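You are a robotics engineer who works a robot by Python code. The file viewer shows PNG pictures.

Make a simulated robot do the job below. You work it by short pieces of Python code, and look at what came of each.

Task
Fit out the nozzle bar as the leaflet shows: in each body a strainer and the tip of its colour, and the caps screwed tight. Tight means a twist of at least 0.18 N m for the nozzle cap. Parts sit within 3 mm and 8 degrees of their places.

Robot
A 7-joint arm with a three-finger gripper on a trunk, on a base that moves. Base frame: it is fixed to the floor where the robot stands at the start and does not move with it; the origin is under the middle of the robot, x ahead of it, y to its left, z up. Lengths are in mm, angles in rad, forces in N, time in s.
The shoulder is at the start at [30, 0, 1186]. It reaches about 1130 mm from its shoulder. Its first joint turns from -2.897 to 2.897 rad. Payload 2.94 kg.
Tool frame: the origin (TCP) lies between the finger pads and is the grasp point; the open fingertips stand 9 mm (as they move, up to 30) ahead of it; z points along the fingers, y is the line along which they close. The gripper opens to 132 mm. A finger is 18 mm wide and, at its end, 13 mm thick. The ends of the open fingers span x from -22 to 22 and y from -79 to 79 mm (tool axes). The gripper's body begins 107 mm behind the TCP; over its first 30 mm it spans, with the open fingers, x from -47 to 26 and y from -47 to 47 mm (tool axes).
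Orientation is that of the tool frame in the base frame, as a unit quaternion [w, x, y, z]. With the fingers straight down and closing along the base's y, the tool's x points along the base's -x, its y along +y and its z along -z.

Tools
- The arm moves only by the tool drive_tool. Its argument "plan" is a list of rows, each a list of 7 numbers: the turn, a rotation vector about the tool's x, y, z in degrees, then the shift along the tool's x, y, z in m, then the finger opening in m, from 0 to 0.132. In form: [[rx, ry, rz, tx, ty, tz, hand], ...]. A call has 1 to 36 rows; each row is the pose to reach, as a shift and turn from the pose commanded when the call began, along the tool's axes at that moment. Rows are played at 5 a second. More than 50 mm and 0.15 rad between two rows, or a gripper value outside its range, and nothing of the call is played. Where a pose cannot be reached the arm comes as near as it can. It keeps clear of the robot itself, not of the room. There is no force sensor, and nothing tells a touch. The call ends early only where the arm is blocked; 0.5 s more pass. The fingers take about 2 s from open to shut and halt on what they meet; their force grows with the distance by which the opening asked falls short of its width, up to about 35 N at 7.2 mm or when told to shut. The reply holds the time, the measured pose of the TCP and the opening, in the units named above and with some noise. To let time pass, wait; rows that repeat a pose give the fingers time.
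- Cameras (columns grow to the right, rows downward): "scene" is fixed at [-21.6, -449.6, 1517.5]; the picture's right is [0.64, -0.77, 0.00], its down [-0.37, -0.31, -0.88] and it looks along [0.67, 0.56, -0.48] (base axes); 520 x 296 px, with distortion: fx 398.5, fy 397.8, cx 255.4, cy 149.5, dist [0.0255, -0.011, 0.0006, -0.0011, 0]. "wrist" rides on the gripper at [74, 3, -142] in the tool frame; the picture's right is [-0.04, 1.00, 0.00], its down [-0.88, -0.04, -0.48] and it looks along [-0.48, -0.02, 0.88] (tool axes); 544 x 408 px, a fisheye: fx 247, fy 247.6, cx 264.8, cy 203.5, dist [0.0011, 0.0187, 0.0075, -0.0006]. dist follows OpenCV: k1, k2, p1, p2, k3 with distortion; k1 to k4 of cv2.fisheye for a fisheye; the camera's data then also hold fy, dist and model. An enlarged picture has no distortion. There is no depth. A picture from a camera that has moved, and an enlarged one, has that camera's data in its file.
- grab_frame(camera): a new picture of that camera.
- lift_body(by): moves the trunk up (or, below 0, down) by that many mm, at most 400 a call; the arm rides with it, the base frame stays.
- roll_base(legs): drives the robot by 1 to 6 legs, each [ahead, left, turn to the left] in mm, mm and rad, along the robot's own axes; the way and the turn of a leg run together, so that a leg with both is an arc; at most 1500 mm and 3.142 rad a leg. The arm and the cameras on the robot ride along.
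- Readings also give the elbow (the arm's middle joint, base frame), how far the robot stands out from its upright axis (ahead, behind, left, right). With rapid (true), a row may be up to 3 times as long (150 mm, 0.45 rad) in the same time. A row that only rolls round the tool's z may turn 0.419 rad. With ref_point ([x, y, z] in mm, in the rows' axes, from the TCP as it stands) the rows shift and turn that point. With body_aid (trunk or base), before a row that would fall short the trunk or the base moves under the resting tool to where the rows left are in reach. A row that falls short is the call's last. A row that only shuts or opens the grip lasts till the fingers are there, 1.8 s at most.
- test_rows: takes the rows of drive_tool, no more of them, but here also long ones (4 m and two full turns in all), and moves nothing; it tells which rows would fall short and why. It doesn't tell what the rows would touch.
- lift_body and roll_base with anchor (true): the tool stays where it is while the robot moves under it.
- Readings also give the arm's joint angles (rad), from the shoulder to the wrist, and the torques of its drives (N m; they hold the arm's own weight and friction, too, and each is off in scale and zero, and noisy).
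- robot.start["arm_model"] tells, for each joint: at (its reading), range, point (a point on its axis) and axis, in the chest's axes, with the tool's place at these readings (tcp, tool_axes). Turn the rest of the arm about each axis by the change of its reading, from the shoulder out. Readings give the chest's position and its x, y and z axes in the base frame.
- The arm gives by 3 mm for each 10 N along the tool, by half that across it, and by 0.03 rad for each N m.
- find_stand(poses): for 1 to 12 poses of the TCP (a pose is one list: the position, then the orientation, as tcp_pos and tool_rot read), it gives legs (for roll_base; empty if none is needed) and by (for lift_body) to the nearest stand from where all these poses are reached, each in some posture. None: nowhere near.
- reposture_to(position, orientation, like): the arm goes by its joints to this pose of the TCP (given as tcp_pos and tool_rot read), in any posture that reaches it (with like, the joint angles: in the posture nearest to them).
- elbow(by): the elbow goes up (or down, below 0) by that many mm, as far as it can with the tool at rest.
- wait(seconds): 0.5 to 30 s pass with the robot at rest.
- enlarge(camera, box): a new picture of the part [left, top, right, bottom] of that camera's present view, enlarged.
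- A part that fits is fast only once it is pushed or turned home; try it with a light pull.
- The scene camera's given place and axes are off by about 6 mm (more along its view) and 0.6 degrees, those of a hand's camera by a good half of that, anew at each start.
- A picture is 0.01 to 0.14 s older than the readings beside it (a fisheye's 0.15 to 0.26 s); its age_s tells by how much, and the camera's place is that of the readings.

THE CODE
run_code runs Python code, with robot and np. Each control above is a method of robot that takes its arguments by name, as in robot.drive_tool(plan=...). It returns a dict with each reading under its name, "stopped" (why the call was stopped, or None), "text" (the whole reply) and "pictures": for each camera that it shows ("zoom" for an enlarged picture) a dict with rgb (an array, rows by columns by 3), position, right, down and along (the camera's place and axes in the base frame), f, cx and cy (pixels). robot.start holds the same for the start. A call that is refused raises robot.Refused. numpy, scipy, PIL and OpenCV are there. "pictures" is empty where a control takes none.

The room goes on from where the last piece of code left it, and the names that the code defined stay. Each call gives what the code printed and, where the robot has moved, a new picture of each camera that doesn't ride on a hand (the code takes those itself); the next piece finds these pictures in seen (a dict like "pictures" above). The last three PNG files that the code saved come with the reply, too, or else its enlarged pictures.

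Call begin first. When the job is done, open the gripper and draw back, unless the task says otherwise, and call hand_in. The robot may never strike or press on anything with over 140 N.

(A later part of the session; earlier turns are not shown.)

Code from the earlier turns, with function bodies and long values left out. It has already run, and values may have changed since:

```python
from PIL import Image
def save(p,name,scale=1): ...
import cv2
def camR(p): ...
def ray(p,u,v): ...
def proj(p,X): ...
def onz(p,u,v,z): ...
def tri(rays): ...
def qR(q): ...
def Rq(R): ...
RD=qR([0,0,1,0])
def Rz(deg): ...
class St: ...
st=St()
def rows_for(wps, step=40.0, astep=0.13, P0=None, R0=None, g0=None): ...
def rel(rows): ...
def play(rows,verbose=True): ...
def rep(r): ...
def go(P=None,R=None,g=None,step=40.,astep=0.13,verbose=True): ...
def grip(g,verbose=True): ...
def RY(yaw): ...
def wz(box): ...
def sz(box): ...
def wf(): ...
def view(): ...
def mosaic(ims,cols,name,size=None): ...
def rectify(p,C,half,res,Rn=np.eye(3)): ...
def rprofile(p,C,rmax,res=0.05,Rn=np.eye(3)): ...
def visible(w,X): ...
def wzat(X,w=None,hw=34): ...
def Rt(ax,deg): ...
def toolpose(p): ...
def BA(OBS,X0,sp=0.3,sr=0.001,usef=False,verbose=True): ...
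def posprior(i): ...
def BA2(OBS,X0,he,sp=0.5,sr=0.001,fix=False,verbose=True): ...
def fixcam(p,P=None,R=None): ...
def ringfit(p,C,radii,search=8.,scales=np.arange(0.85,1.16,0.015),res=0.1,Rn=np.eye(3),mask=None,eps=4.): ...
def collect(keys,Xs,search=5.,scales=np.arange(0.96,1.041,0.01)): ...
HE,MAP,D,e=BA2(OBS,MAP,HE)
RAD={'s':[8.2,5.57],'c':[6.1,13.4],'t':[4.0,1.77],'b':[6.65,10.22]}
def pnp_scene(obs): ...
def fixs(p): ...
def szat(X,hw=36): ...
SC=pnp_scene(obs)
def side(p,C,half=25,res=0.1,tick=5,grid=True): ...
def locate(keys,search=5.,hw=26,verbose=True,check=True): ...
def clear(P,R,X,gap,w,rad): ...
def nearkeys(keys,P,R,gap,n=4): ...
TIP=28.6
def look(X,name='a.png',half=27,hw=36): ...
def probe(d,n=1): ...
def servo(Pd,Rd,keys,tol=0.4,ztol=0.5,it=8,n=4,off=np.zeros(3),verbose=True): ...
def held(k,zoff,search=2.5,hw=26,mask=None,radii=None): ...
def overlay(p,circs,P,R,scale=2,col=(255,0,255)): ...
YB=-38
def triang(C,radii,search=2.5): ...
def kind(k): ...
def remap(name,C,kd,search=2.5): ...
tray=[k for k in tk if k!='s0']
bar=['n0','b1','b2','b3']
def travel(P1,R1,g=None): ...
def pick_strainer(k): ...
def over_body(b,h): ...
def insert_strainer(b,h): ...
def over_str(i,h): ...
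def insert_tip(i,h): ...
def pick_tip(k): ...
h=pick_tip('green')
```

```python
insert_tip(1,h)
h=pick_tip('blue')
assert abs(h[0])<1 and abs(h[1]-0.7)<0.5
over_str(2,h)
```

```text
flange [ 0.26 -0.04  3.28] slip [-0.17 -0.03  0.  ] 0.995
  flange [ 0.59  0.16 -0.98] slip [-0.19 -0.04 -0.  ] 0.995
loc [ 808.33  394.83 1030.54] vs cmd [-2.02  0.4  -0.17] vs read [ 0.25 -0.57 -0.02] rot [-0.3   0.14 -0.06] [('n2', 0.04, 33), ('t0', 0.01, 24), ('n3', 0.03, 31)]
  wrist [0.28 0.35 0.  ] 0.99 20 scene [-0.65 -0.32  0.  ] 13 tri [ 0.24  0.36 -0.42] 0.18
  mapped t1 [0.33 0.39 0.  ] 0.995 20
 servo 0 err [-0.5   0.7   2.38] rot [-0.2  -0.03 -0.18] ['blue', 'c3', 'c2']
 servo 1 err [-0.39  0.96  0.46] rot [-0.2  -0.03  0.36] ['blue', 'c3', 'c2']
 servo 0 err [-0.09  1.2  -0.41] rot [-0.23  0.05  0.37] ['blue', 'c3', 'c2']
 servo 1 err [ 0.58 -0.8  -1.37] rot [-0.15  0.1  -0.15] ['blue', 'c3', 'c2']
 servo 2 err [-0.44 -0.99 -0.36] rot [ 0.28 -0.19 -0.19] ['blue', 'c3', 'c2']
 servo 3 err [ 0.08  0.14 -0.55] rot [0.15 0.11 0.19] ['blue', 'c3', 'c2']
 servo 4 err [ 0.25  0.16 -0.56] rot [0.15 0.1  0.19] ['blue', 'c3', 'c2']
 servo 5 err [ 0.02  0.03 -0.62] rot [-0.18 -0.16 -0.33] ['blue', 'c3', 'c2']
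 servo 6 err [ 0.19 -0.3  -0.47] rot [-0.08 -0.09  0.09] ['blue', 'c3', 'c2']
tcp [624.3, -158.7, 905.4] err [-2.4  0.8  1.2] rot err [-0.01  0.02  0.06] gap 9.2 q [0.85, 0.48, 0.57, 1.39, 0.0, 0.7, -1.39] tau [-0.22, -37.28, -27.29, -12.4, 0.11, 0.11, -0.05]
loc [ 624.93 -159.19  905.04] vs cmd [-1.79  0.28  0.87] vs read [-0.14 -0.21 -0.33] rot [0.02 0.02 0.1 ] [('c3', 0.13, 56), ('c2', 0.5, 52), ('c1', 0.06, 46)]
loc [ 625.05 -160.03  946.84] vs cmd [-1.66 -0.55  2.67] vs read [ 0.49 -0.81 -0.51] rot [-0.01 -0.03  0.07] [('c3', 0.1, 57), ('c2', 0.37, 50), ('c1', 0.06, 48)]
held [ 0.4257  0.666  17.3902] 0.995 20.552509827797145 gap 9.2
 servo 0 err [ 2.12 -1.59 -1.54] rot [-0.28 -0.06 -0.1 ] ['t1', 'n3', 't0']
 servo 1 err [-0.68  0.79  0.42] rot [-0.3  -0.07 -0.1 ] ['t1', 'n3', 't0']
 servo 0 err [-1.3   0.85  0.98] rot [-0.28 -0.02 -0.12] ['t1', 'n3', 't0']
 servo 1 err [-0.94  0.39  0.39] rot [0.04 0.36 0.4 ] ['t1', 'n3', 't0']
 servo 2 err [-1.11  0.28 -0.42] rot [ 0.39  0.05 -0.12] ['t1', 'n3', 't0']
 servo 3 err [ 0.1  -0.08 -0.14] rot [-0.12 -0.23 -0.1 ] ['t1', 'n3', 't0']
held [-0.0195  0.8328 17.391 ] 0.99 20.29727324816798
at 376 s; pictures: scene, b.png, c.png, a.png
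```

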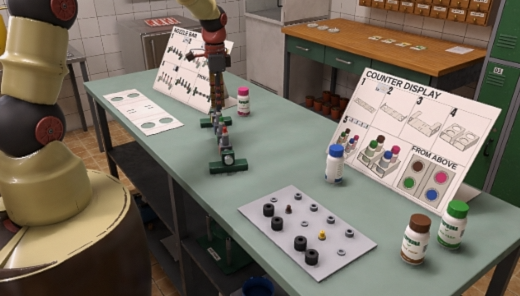

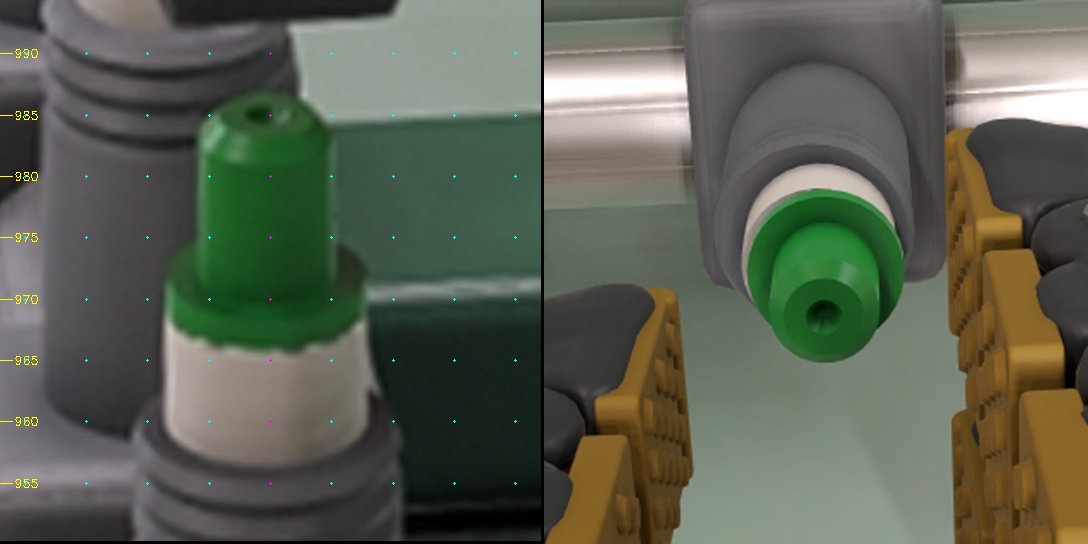

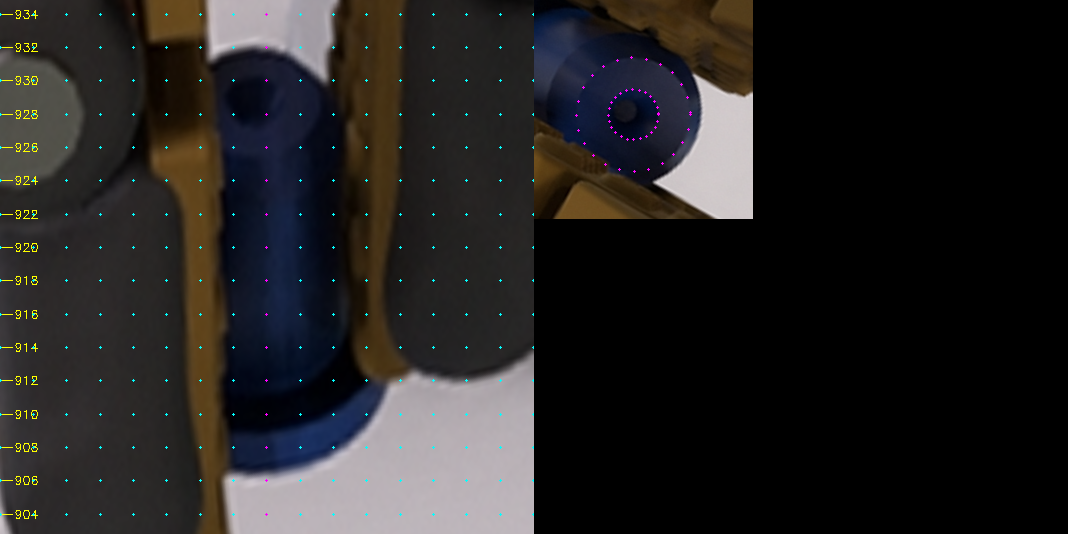

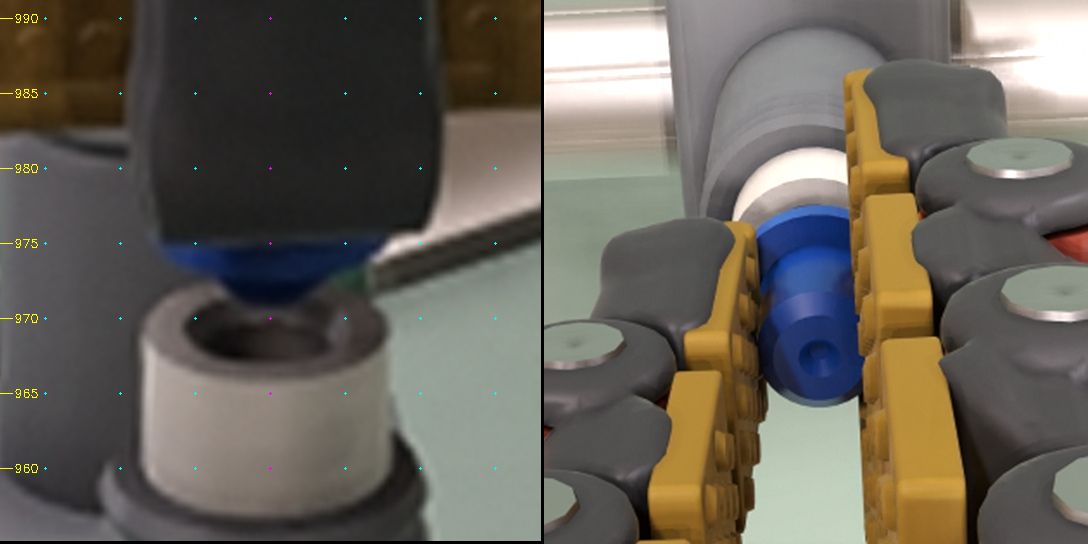

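```python
h=np.array([-0.02,0.83,17.39])
go(st.P+[-0.4,0.3,0],verbose=False)
insert_tip(2,h)
h=pick_tip('yellow')
assert abs(h[0])<1 and abs(h[1]-0.7)<0.5
over_str(3,h)
```

```text
flange [0.24 0.88 2.29] slip [0. 0. 0.] 0.99
  flange [-0.02  0.57 -0.4 ] slip [0. 0. 0.] 0.99
loc [ 857.98  456.2  1031.19] vs cmd [-1.88 -0.25 -0.09] vs read [0.3  0.09 0.36] rot [-0.25 -0.04 -0.05] [('n3', 0.01, 38), ('t1', 0.02, 20), ('t0', 0.02, 24)]
  wrist [-0.47  0.7   0.  ] 0.99 17 scene [-0.48  0.71  0.  ] 12 tri [-0.48  0.7   0.01] 0.01
  mapped t2 [-0.43  0.73  0.  ] 0.995 17
 servo 0 err [0.58 0.27 1.63] rot [-0.25  0.14 -0.19] ['yellow', 'c2', 'c3']
 servo 0 err [0.07 1.13 0.28] rot [-0.28  0.09 -0.16] ['yellow', 'c2', 'c3']
 servo 1 err [-0.17  0.15  0.27] rot [ 0.   -0.15  0.3 ] ['yellow', 'c2', 'c3']
tcp [640.0, -98.9, 904.9] err [-1.4  0.5  2.2] rot err [0.06 0.01 0.16] gap 9.2 q [0.77, 0.41, 0.61, 1.47, 0.0, 0.65, -1.31] tau [-0.52, -36.07, -26.48, -11.4, 0.03, 0.14, 0.02]
loc [639.4  -98.99 905.25] vs cmd [-1.98  0.4   2.53] vs read [-0.72 -0.15  0.08] rot [0.11 0.05 0.17] [('c2', 0.22, 55), ('c3', 0.1, 28), ('c1', 0.05, 51)]
loc [639.36 -99.2  942.69] vs cmd [-2.03  0.19 -0.03] vs read [ 0.14 -0.83 -0.71] rot [0.17 0.11 0.2 ] [('c2', 0.16, 54), ('c3', 0.13, 32), ('c1', 0.04, 49)]
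held [-0.5985  0.5329 17.6757] 0.995 19.715775575554723 gap 9.2
 servo 0 err [-0.43 -0.84 -1.62] rot [-0.28  0.04  0.2 ] ['t2', 't1']
 servo 1 err [ 0.1  -0.48 -0.68] rot [-0.26  0.09  0.22] ['t2', 't1']
 servo 0 err [0.77 0.03 0.88] rot [-0.03 -0.21 -0.32] ['t2', 't1']
 servo 1 err [0.77 0.12 0.18] rot [-0.09 -0.24  0.18] ['t2', 't1']
 servo 2 err [-0.46  0.49 -0.42] rot [0.24 0.25 0.18] ['t2', 't1']
 servo 3 err [-0.12 -0.7  -0.17] rot [-0.04  0.1  -0.12] ['t2', 't1']
 servo 4 err [ 0.25 -0.1  -1.01] rot [-0.05  0.11 -0.09] ['t2', 't1']
 servo 5 err [-0.44  0.25 -0.27] rot [-0.06  0.11 -0.16] ['t2', 't1']
 servo 6 err [-0.51  0.25 -0.22] rot [-0.06  0.11 -0.16] ['t2', 't1']
 servo 7 err [ 0.6   0.   -0.09] rot [-0.03  0.16 -0.08] ['t2', 't1']
 servo 8 err [-0.23  0.52 -0.01] rot [-0.    0.14 -0.13] ['t2', 't1']
 servo 9 err [-0.23  0.54  0.04] rot [-0.    0.14 -0.13] ['t2', 't1']
 servo not converged
held [-0.5209  0.5716 17.6738] 0.995 22.649053088227717
at 415 s; pictures: scene, b.png, c.png, a.png
```

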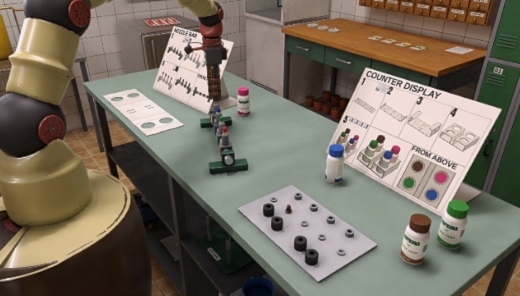

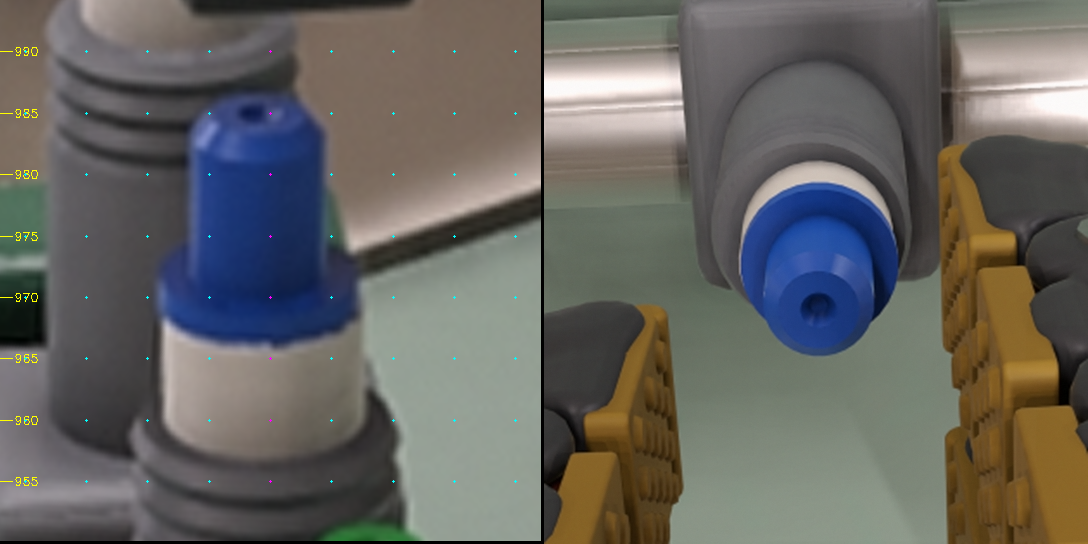

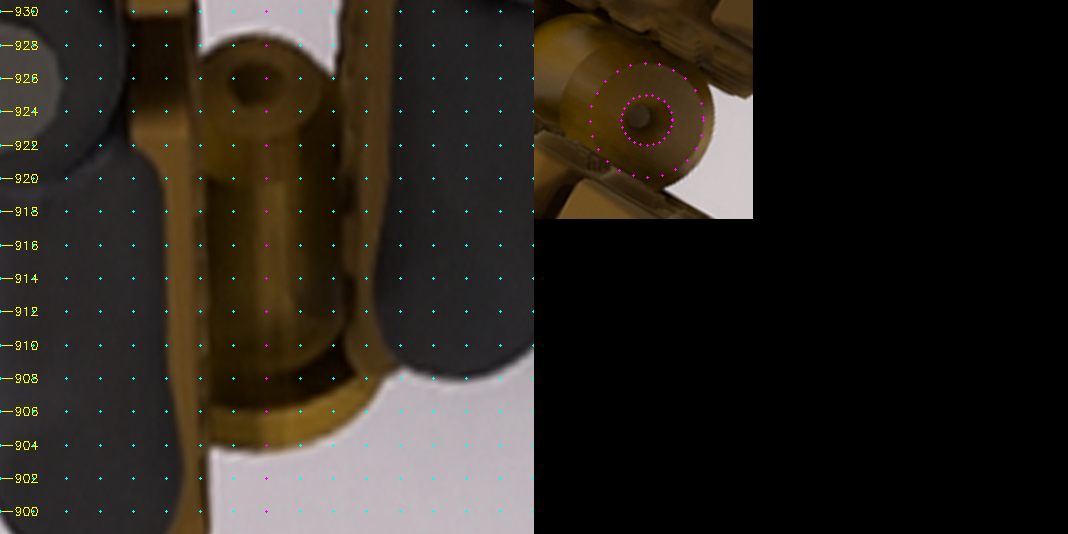

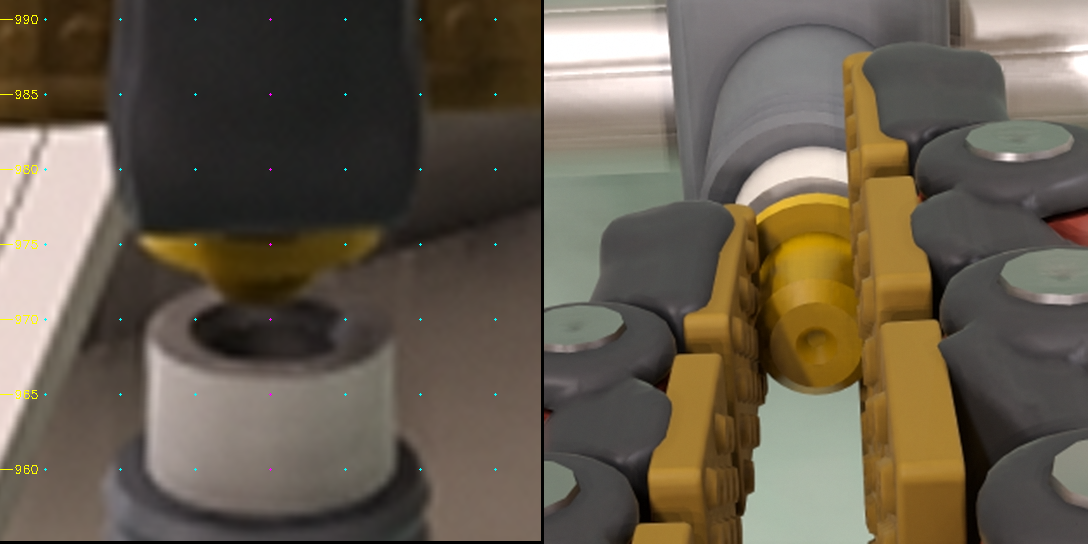

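```python
h=np.array([-0.52,0.57,17.67])
go(st.P+[0.25,-0.55,0],verbose=False)
insert_tip(3,h)
travel([850,425,1075],RY(YB),100)
P,R=locate(bar)
for i in range(4):
    print(i,'tip vs body',np.round(MAP['t%d'%i]-MAP['b%d'%i],2))
z_=fixs(sz([190,100,255,160])); save(z_,'a.png',2)
```

```text
flange [ 0.44 -0.4   2.91] slip [ 0.01  0.   -0.  ] 0.995
  flange [-0.58  0.05 -0.29] slip [ 0.01  0.   -0.  ] 0.995
loc [ 905.86  519.76 1032.68] vs cmd [-2.54 -0.03  1.47] vs read [-1.18 -0.53  0.44] rot [-0.21  0.07  0.03] [('t2', 0.01, 20), ('t1', 0.01, 23)]
  wrist [0.03 0.68 0.  ] 0.99 19 scene [-0.34  0.14  0.  ] 15 tri [ 0.11  0.61 -0.26] 0.01
  mapped t3 [0.07 0.71 0.  ] 0.995 20
loc [ 850.27  423.78 1074.09] vs cmd [ 0.27 -1.22 -0.91] vs read [-0.49 -0.7   0.41] rot [-0.2   0.13 -0.05] [('t0', 0.04, 21), ('t1', 0.04, 20), ('t2', 0.09, 36), ('t3', 0.07, 34)]
0 tip vs body [-0.44  0.13 24.6 ]
1 tip vs body [ 0.79  0.99 24.6 ]
2 tip vs body [ 0.11  0.98 24.6 ]
3 tip vs body [ 0.73  0.96 24.6 ]
at 424 s; pictures: scene, b.png, a.png
```

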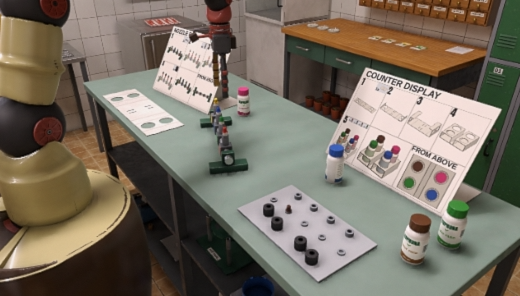

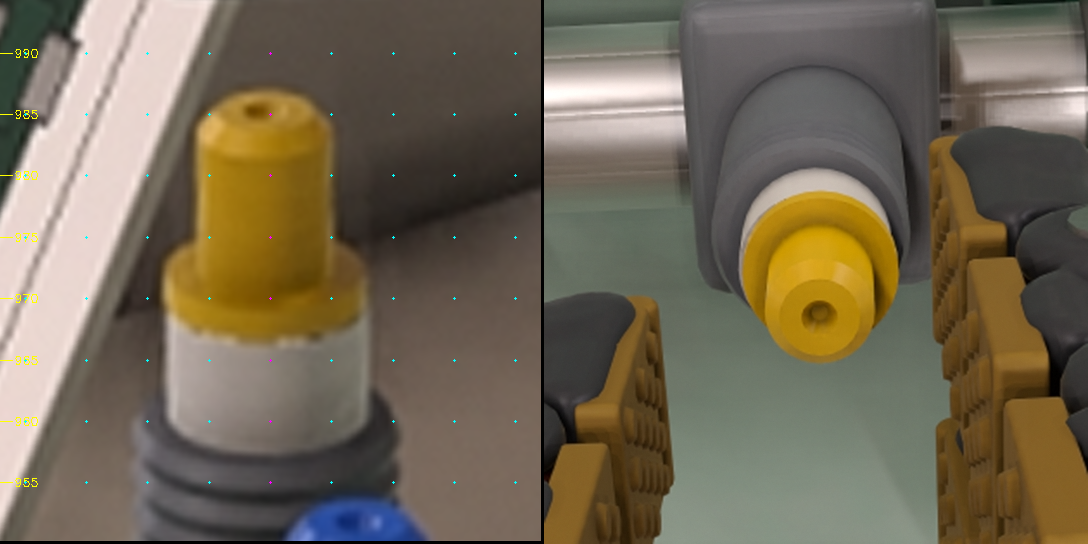

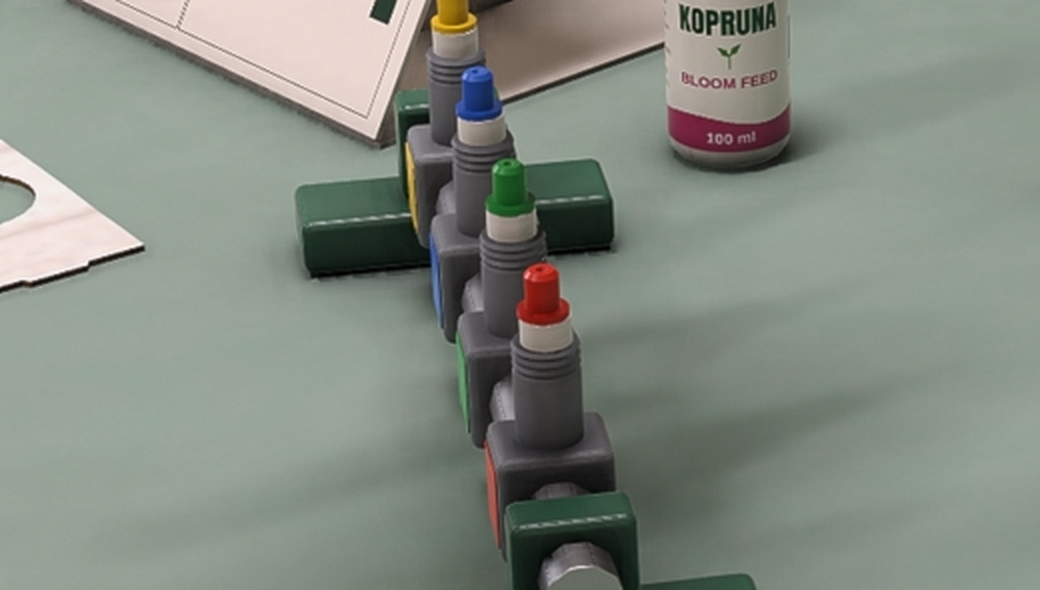

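```python
travel([610,0,985],RY(60),42)
P,R=locate(['brown','c0','c1','c3'],check=False) if False else locate(nearkeys([k for k in tray if k!='c2'],st.P,st.R,42,4),check=False)
ims=[]
for k in ('c0','c1','c2','c3'):
    C=np.r_[MAP[k][:2],891.55]; z_=fixcam(wzat(C,st.w,34),P,R); o=ringfit(z_,C,RAD['c'],search=3,scales=np.arange(0.96,1.041,0.005))
    print(k,np.round(o['X']-C,2),o['sc'],int(o['score']),rprofile(z_,o['X'],16)); ims.append(z_['rgb'])
mosaic(ims,2,'a.png')
```

```text
loc [606.45  -0.77 987.58] vs cmd [-3.55 -0.77  2.58] vs read [-0.52  0.45 -0.65] rot [-0.13  0.13  0.08] [('c1', 0.04, 50), ('c0', 0.02, 47), ('c3', 0.04, 19)]
c0 [0.04 0.06 0.  ] 1.01 46 [(1.0, 0.65), (6.15, 4.45), (13.55, 3.14), (14.0, 2.42)]
c1 [0.02 0.07 0.  ] 1.01 51 [(4.35, 0.71), (6.2, 4.66), (13.55, 3.74), (14.2, 2.8)]
c2 [-0.09  0.07  0.  ] 1.0 24 [(2.4, 0.63), (4.1, 0.89), (6.1, 2.66), (6.4, 1.06), (13.4, 1.53), (14.45, 3.02)]
c3 [-0.04  0.    0.  ] 1.005 18 [(1.85, 0.84), (6.1, 2.17), (13.5, 1.39), (14.35, 2.75), (15.5, 1.06)]
at 430 s; pictures: scene, a.png
```

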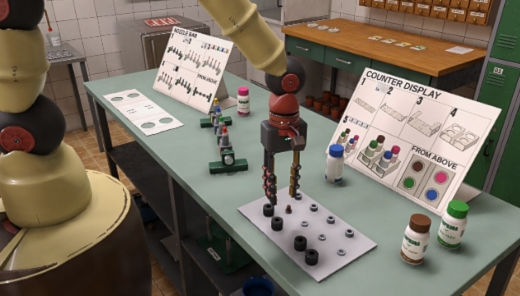

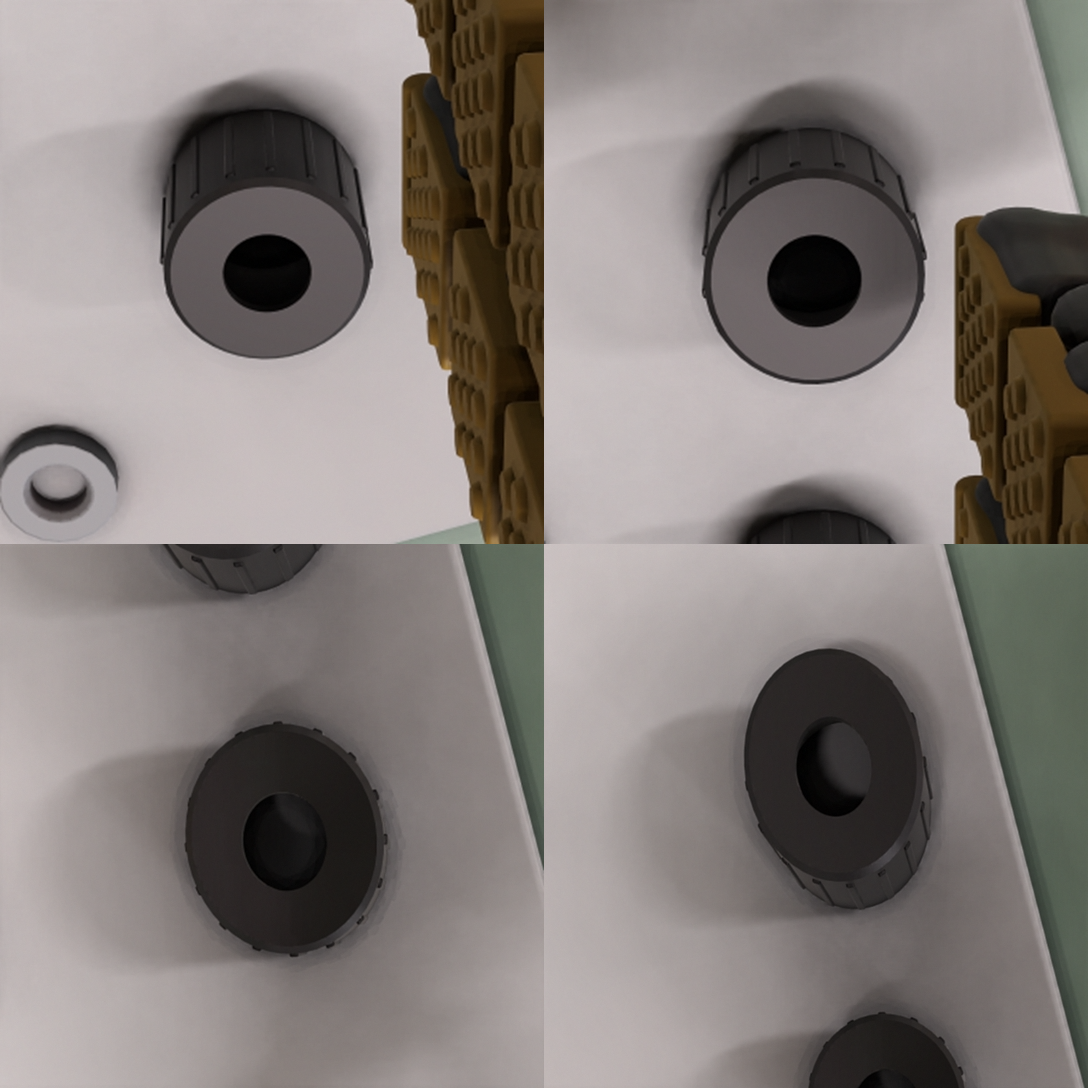

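```python
MAP['c2']=np.r_[MAP['c2'][:2]+[-0.09,0.07],891.55]; RAD['c']=[6.13,13.5]
def pick_cap(k,yaw=60,g=25.5):
    offt=np.array([0,0.3,0])
    Pd=np.r_[MAP[k][:2],MAP[k][2]-19+TIP]
    travel(Pd+[0,0,26]-st.bias,RY(yaw),42)
    servo(Pd+[0,0,26],RY(yaw),tray,off=offt,tol=1.5,ztol=2,it=3,n=3)
    go(Pd-st.bias-st.R@offt,step=7,verbose=False)
    servo(Pd,RY(yaw),tray,off=offt,tol=0.45,ztol=0.8,n=3,it=12)
    grip(33,False); grip(g)
    P,R=locate(nearkeys([x for x in tray if x!=k],st.Pt,st.Rt,29,3),check=False); zoff=P[2]-MAP[k][2]
    tray.remove(k)
    go(st.P+[0,0,8],step=4,verbose=False); go(st.P+[0,0,32],step=10,verbose=False)
    P,R=locate(nearkeys(tray,st.P,st.R,29,3),check=False)
    o=held('c',zoff,hw=36); print('held',o['tool'],o['sc'],o['score'],'gap',st.last['finger_gap'])
    C=P+R@[0,0,20]; a=side(szat(C,40),C,27); mosaic([a,o['vis']],2,'c.png')
    return o['tool']
h=pick_cap('c0')
```

```text
servo 0 err [-1.08  0.3   0.47] rot [-0.12  0.06  0.09] ['c0', 'brown', 'c1']
 servo 0 err [ 1.32 -0.19 -0.46] rot [-0.08  0.08  0.08] ['c0', 'brown', 'c1']
 servo 1 err [-1.13 -0.2   0.78] rot [-0.12  0.05  0.06] ['c0', 'brown', 'c1']
 servo 2 err [-0.07  0.27 -0.03] rot [-0.16  0.14  0.1 ] ['c0', 'brown', 'c1']
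tcp [631.1, 57.2, 901.7] err [-1.1  0.5  1.1] rot err [0.14 0.21 0.  ] gap 28.1 q [0.55, 0.2, 0.72, 1.72, -0.0, 0.49, -1.61] tau [-0.27, -28.48, -24.36, -9.79, 0.1, 0.07, -0.05]
loc [629.43  56.4  901.11] vs cmd [-2.81 -0.27  0.5 ] vs read [-1.03 -0.37 -0.01] rot [0.08 0.2  0.07] [('brown', 0.03, 32), ('c1', 0.03, 33)]
loc [629.57  56.44 940.8 ] vs cmd [-2.67 -0.23  0.19] vs read [-0.35 -0.15  0.09] rot [0.13 0.21 0.06] [('brown', 0.05, 43), ('c1', 0.05, 32)]
held [-0.6046  0.3076  9.4812] 1.01 29.68559953389363 gap 28.1
at 442 s; pictures: scene, c.png
```

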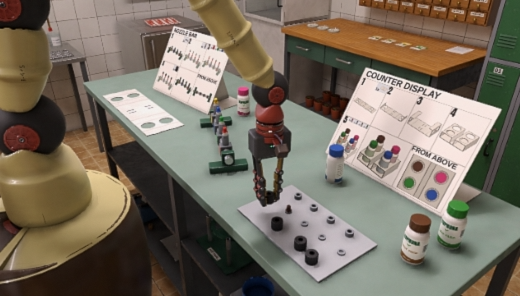

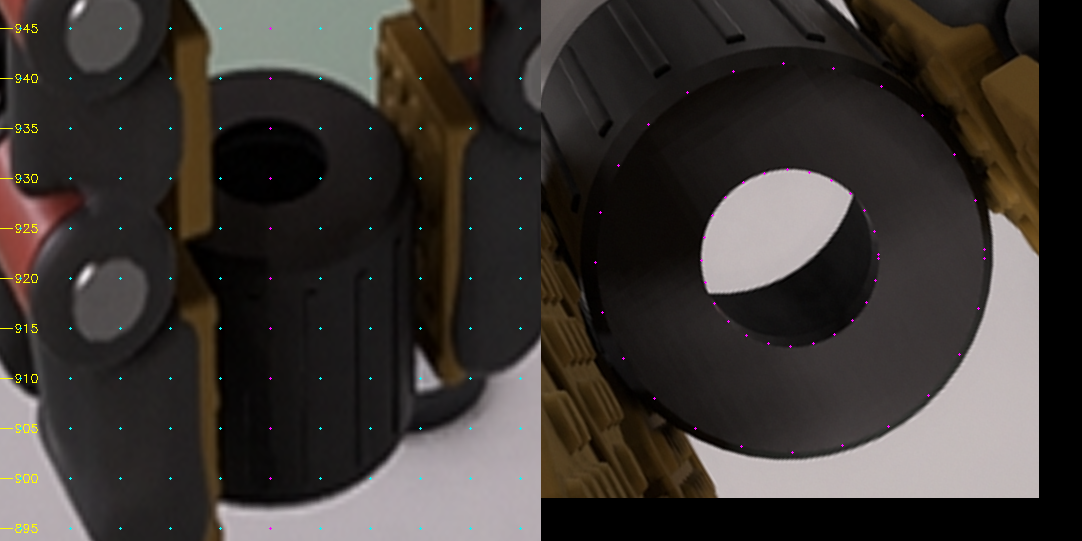

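```python
YC=142
h=np.array([-0.4,0.3,9.1])
def over_cap(i,h):
    off=np.array([h[0],h[1],h[2]+24.]); B=MAP['b%d'%i]; ks=[k for k in bar if k!='t%d'%i]
    travel(B+[0,0,off[2]+36]-st.bias,RY(YC))
    servo(B+[0,0,36],RY(YC),ks,off=off,tol=1.2,ztol=1.5,it=3,n=3)
    go(B+[0,0,27.]-st.bias-st.R@off,step=5,verbose=False)
    P,R=servo(B+[0,0,27.],RY(YC),ks,off=off,tol=0.7,ztol=1,it=6,n=3)
    o=held('c',h[2],hw=36); print('held',o['tool'],o['sc'],o['score'])
    look(B+[0,0,25],'a.png',half=32,hw=44)
over_cap(0,h); rep(st.last); save(st.w,'b.png',2)
```

```text
servo 0 err [-2.04  0.09  0.19] rot [-0.2   0.06  0.02] ['t1', 't2']
 servo 1 err [-0.44 -1.15 -0.17] rot [-0.19  0.12  0.01] ['t1', 't2']
 servo 2 err [ 0.61 -0.44  0.38] rot [-0.19  0.12  0.02] ['t1', 't2']
 servo 0 err [ 0.37  0.53 -0.81] rot [-0.19  0.04  0.03] ['t1', 't2']
held [-0.505   0.2579  9.1   ] 1.03 26.779656007388333
tcp [759.3, 330.5, 1018.9] err [-3.9 -1.4 -1. ] rot err [-0.22  0.07 -0.07] gap 28.1 q [-0.04, 0.16, 0.56, 1.64, -0.0, 0.78, -2.44] tau [-0.31, -29.39, -25.52, -12.97, 0.08, 0.08, -0.01]
at 451 s; pictures: scene, a.png, b.png
```

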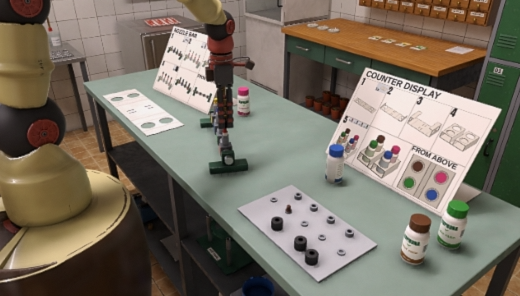

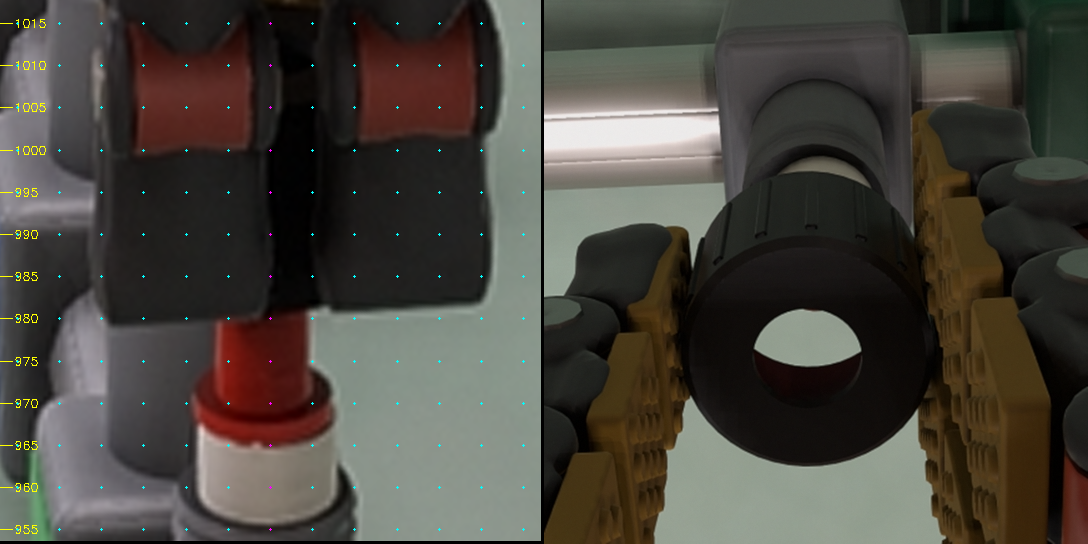

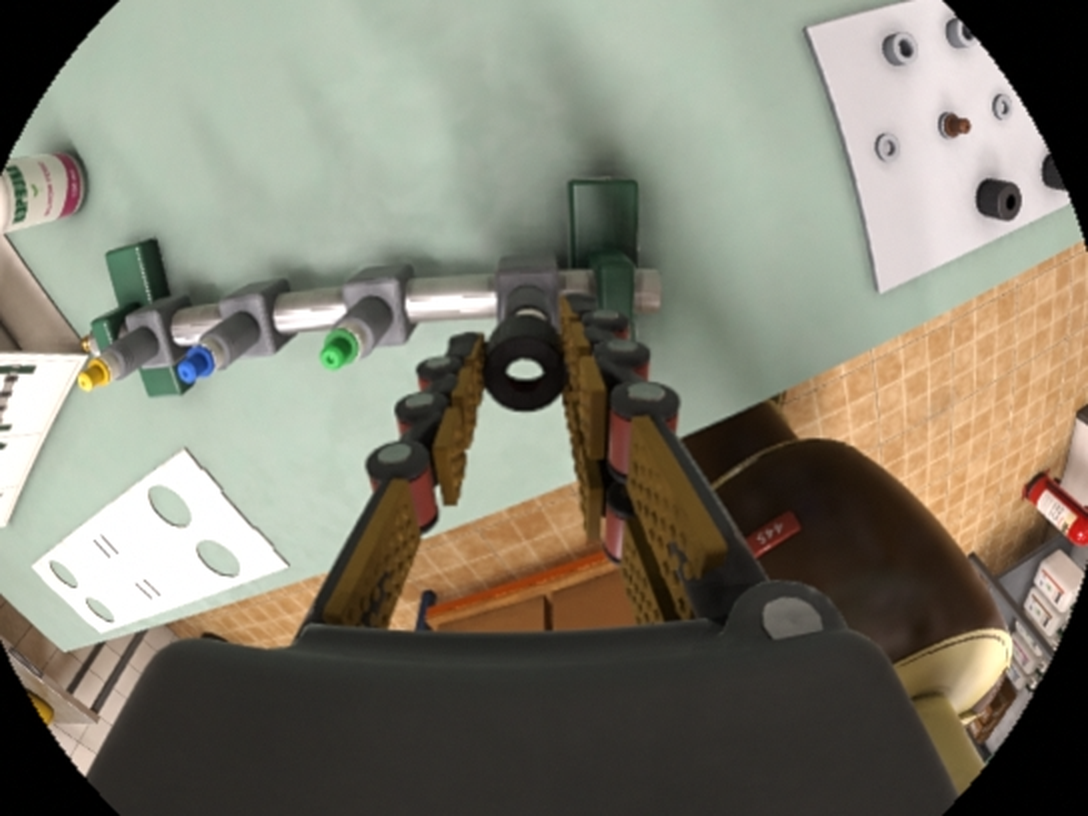

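```python
P,R=st.Pt,st.Rt
z_=fixcam(wzat(P+R@[0,0,18],st.w,40),P,R)
zb=dict(z_); zb['rgb']=(255*(np.asarray(z_['rgb'])/255.)**0.55)
o=ringfit(z_,P+R@[0,0,9.3],[6.13],search=2,scales=np.arange(0.97,1.031,0.005),res=0.05); print(R.T@(o['X']-P),o['sc'],o['score'])
x,y,zt=-0.4,0.27,9.3
Image.fromarray(overlay(zb,[(x,y,zt,6.13),(x,y,zt,13.5),(x,y,zt+1,14.5),(x,y,zt+24,14.5),(x,y,zt+24,11.5)],P,R)).save('a.png')
```

```text
[-0.4448  0.2471  9.3001] 1.02 17.24145994498764
at 451 s; pictures: a.png
```

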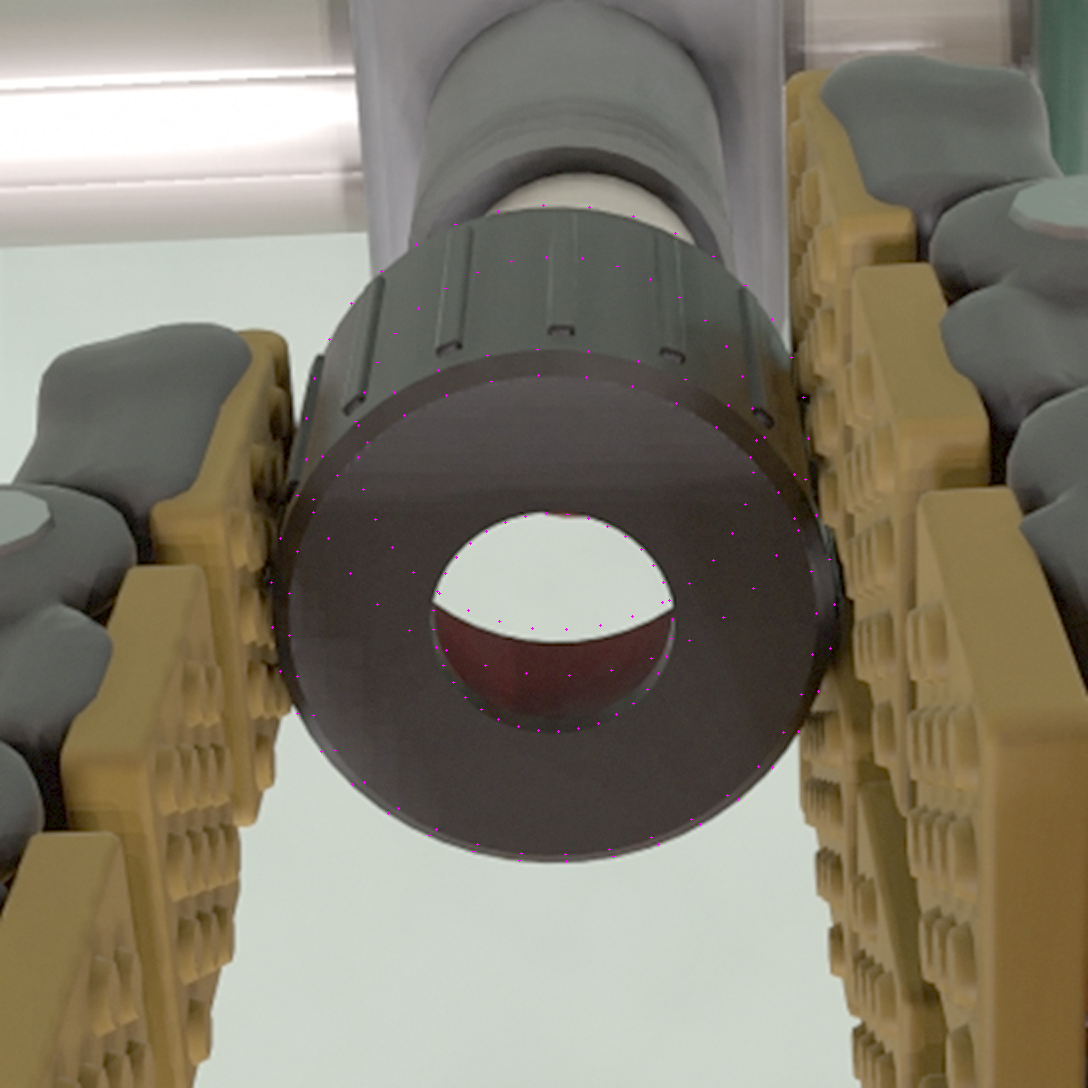

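```python
h=np.array([-0.42,0.27,9.3]); ci=0
def capfit(z0):
    C=st.Pt+st.Rt@[0,0,z0]; z_=fixcam(wzat(C,st.w,36),st.Pt,st.Rt)
    o=ringfit(z_,C,[6.18,13.55,(14.5,-1.0)],search=2.5,scales=[1.0],res=0.08); o['tool']=st.Rt.T@(o['X']-st.Pt); return o
def capchk(verbose=True):
    B=MAP['b%d'%ci]; ks=nearkeys([k for k in bar if k[1]!=str(ci)],st.P,st.R,29,3)
    P,R=locate(ks,check=False,verbose=False); o=capfit(h[2]); e=P+R@(h+[0,0,24])-B
    print('  bottom',np.round(e,2),'true-cmd',np.round(P-st.P,2),'slip',np.round(o['tool']-h,2),int(o['score']),'gap',st.last['finger_gap'],'tau',st.last['joint torques'],ks)
    return e
e=capchk()
go(st.P+[-e[0]*.6,-e[1]*.6,-(e[2]-7)],step=5,verbose=False); e=capchk()
for j in range(4):
    if np.linalg.norm(e[:2])<0.5: break
    go(st.P+[-e[0]*.7,-e[1]*.7,0],verbose=False); e=capchk()
go(st.P+[-e[0]*.6,-e[1]*.6,-(e[2]-2)],step=2.5,verbose=False); e=capchk()
look(MAP['b0']+[0,0,12],'a.png',half=32,hw=44)
```

```text
bottom [ 0.34  0.55 25.97] true-cmd [-3.51 -0.4   0.06] slip [-0.06 -0.    0.  ] 44 gap 28.1 tau [-0.28, -29.5, -25.83, -12.91, 0.1, 0.08, -0.04] ['t1', 't2']
  bottom [ 0.94 -0.21  6.91] true-cmd [-2.67 -0.85 -0.03] slip [-0.08 -0.01  0.  ] 38 gap 28.1 tau [-0.51, -30.37, -25.52, -12.77, 0.07, 0.04, 0.0] ['t1', 't2']
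  bottom [ 0.53 -0.49  7.3 ] true-cmd [-2.43 -1.27  0.36] slip [-0.08 -0.01  0.  ] 37 gap 28.1 tau [-0.45, -29.72, -25.81, -12.78, 0.09, 0.09, 0.04] ['t1', 't2']
  bottom [0.22 0.4  6.9 ] true-cmd [-2.37 -0.68 -0.04] slip [-0.07 -0.01  0.  ] 39 gap 28.1 tau [-0.16, -29.87, -25.85, -12.88, 0.1, 0.07, -0.02] ['t1', 't2']
  bottom [-0.86 -0.11  2.67] true-cmd [-3.32 -0.99  0.62] slip [-0.08 -0.    0.  ] 38 gap 28.1 tau [-0.38, -29.59, -25.59, -12.62, 0.1, 0.09, -0.01] ['t1', 't2']
at 457 s; pictures: scene, a.png
```

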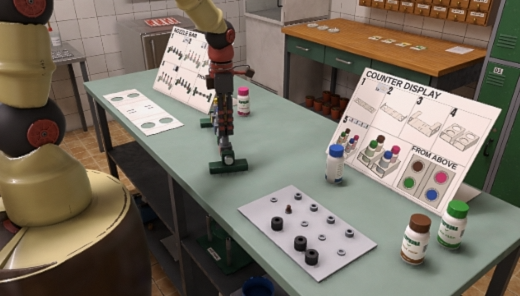

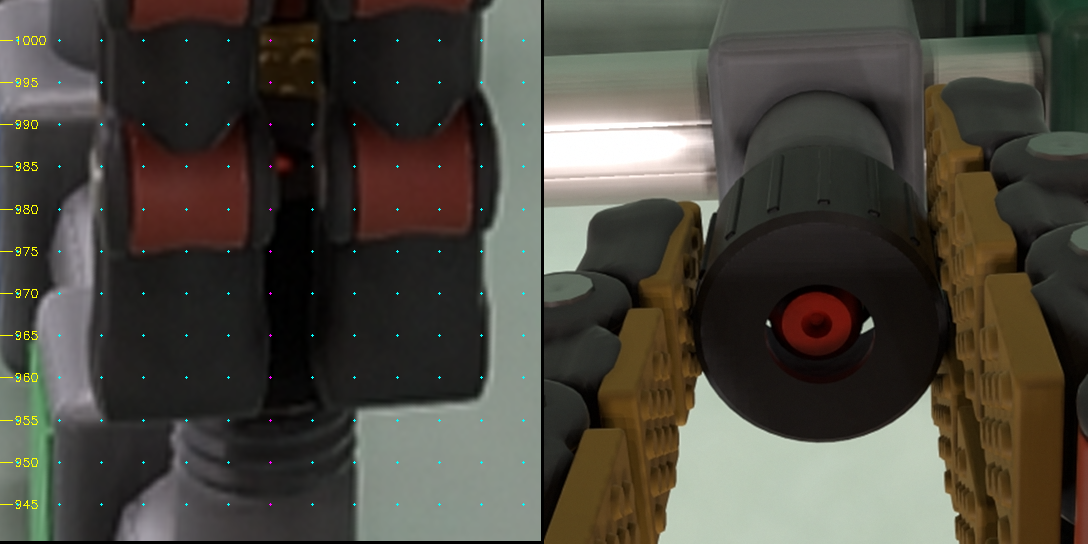

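```python
def tau(n=4):
    T=[robot.wait(seconds=0.5)['joint torques'] for i in range(n)]; return np.mean(T,0)
T0=tau(); print(T0)
for j in range(8):
    go(st.P+[-e[0]*.6,-e[1]*.6,-2],step=2.5,verbose=False); e=capchk()
    T=tau(2)-T0; print('   dT',np.round(T,2))
    if T[1]>2.0: break
look(MAP['b0']+[0,0,12],'a.png',half=32,hw=44)
```

```text
[ -0.2675 -29.805  -25.825  -12.77     0.08     0.06    -0.0025]
  bottom [ 0.08 -0.5   1.06] true-cmd [-2.9  -1.44  1.02] slip [-0.08 -0.01  0.  ] 36 gap 28.1 tau [-0.25, -29.79, -25.84, -12.89, 0.1, 0.08, -0.01] ['t1', 't2']
   dT [-0.17 -0.06  0.1   0.23  0.01  0.02 -0.03]
  bottom [-0.2   0.5  -0.53] true-cmd [-3.12 -0.7   1.42] slip [-0.08 -0.01  0.  ] 37 gap 28.1 tau [-0.36, -29.84, -25.54, -12.51, 0.11, 0.02, -0.01] ['t1', 't2']
   dT [-0.19 -0.16 -0.1  -0.04 -0.01  0.04 -0.01]
  bottom [-0.09  0.59 -2.79] true-cmd [-3.16 -0.29  1.16] slip [-0.07 -0.01  0.  ] 39 gap 28.1 tau [-0.18, -29.77, -25.68, -13.07, 0.09, 0.09, -0.02] ['t1', 't2']
   dT [-0.04 -0.24 -0.03  0.27  0.03  0.04 -0.01]
  bottom [-0.11 -0.36 -4.36] true-cmd [-3.15 -0.95  1.6 ] slip [-0.15 -0.03  0.  ] 34 gap 28.1 tau [0.21, -30.7, -26.01, -12.99, -0.14, -0.1, 0.01] ['t1', 't2']
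   dT [ 0.57 -0.62 -0.62 -0.58 -0.2  -0.16 -0.02]
  bottom [-0.3   0.32 -6.56] true-cmd [-3.43 -0.47  1.39] slip [-0.18  0.03  0.  ] 32 gap 28.1 tau [-0.35, -29.28, -26.35, -13.93, 0.17, -0.45, 0.02] ['t1', 't2']
   dT [-0.4   0.12 -0.41 -0.91  0.15 -0.58  0.02]
  bottom [-0.28  0.09 -6.33] true-cmd [-3.58 -0.55  3.62] slip [-0.23 -0.    0.  ] 31 gap 28.1 tau [1.17, -26.72, -23.95, -12.74, -0.42, -0.63, -0.06] ['t1', 't2']
   dT [ 1.52  2.88  1.77  0.21 -0.53 -0.7  -0.05]
at 471 s; pictures: scene, a.png
```

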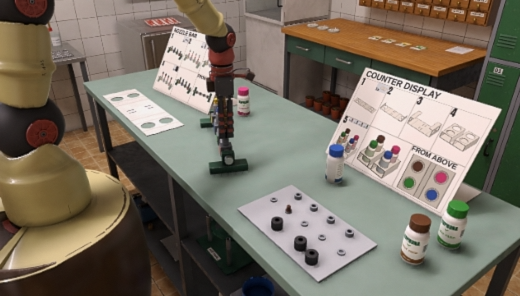

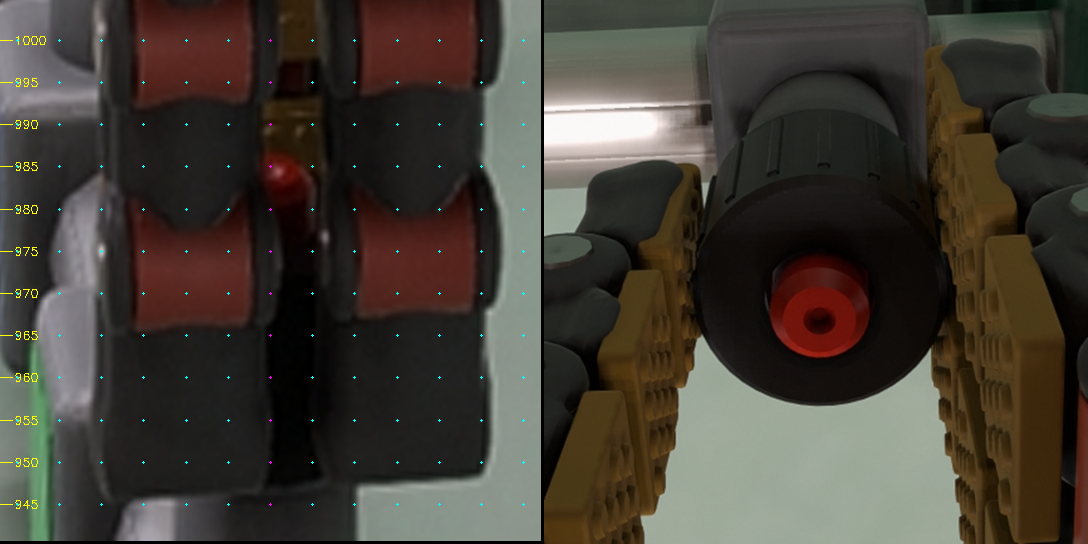

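```python
def yaw_now():
    x=st.R@RD.T; return np.degrees(np.arctan2(x[1,0],x[0,0]))
def turn(deg,dz=0,dxy=(0,0),astep=7.):
    n=int(np.ceil(abs(deg)/astep)); c=np.array([h[0],h[1],0]); C=st.P+st.R@c; rows=[]
    for j in range(1,n+1):
        R=st.R@Rz(deg*j/n); rows.append((C-R@c+np.array([dxy[0],dxy[1],dz])*j/n,R,st.g))
    return play(rows,verbose=False)
FEET={'near':np.array([735,275,875.]),'far':np.array([945,530,875.])}
def footpics(): return {k:szat(X,30) for k,X in FEET.items()}
FP0=footpics()
Image.fromarray(np.vstack([FP0['near']['rgb'],FP0['far']['rgb']]).astype('uint8')).save('b.png')
def barshift():
    out={}
    for k,p in footpics().items():
        a=cv2.cvtColor(np.asarray(FP0[k]['rgb']).astype('uint8'),cv2.COLOR_RGB2GRAY).astype('float32'); b=cv2.cvtColor(np.asarray(p['rgb']).astype('uint8'),cv2.COLOR_RGB2GRAY).astype('float32')
        (dx,dy),resp=cv2.phaseCorrelate(a,b,cv2.createHanningWindow(a.shape[::-1],cv2.CV_32F)); s=np.linalg.norm(FEET[k]-SC[0])/p['f']
        out[k]=(round(dx*s,2),round(dy*s,2),round(resp,2))
    return out
tot=0
for j in range(3):
    turn(28,dz=-28/360*3); tot+=28
    T=tau(3)-T0; print(tot,'dT',np.round(T,2),'tcp-cmd',np.round(np.array(st.last['tcp_pos'])-st.P,1),'q7',st.last['joint angles'][6],barshift())
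    if abs(T[6])>0.2: break
e=capchk()
look(MAP['b0']+[0,0,12],'a.png',half=32,hw=44)
```

```text
28 dT [-0.6   1.35  0.59 -0.57  0.26 -0.7  -0.01] tcp-cmd [-3.8 -0.9  3.9] q7 -1.953 {'near': (np.float64(0.0), np.float64(0.0), 0.91), 'far': (np.float64(-0.04), np.float64(0.0), 0.29)}
56 dT [-0.11  1.09 -0.37 -2.17  0.15 -1.21 -0.  ] tcp-cmd [-3.6 -0.9  3.7] q7 -1.463 {'near': (np.float64(0.02), np.float64(-0.0), 0.92), 'far': (np.float64(-0.09), np.float64(0.07), 0.18)}
84 dT [ 0.62  1.06  0.09 -1.17 -0.21 -0.92 -0.02] tcp-cmd [-2.9  0.5  2.2] q7 -0.974 {'near': (np.float64(0.04), np.float64(0.0), 0.9), 'far': (np.float64(0.07), np.float64(0.01), 0.19)}
  bottom [ 0.31  0.52 -8.41] true-cmd [-3.   -0.13  2.25] slip [-0.29  0.11 -0.  ] 24 gap 28.1 tau [0.43, -28.78, -25.61, -13.9, -0.16, -0.83, 0.01] ['t1']
at 479 s; pictures: scene, b.png, a.png
```

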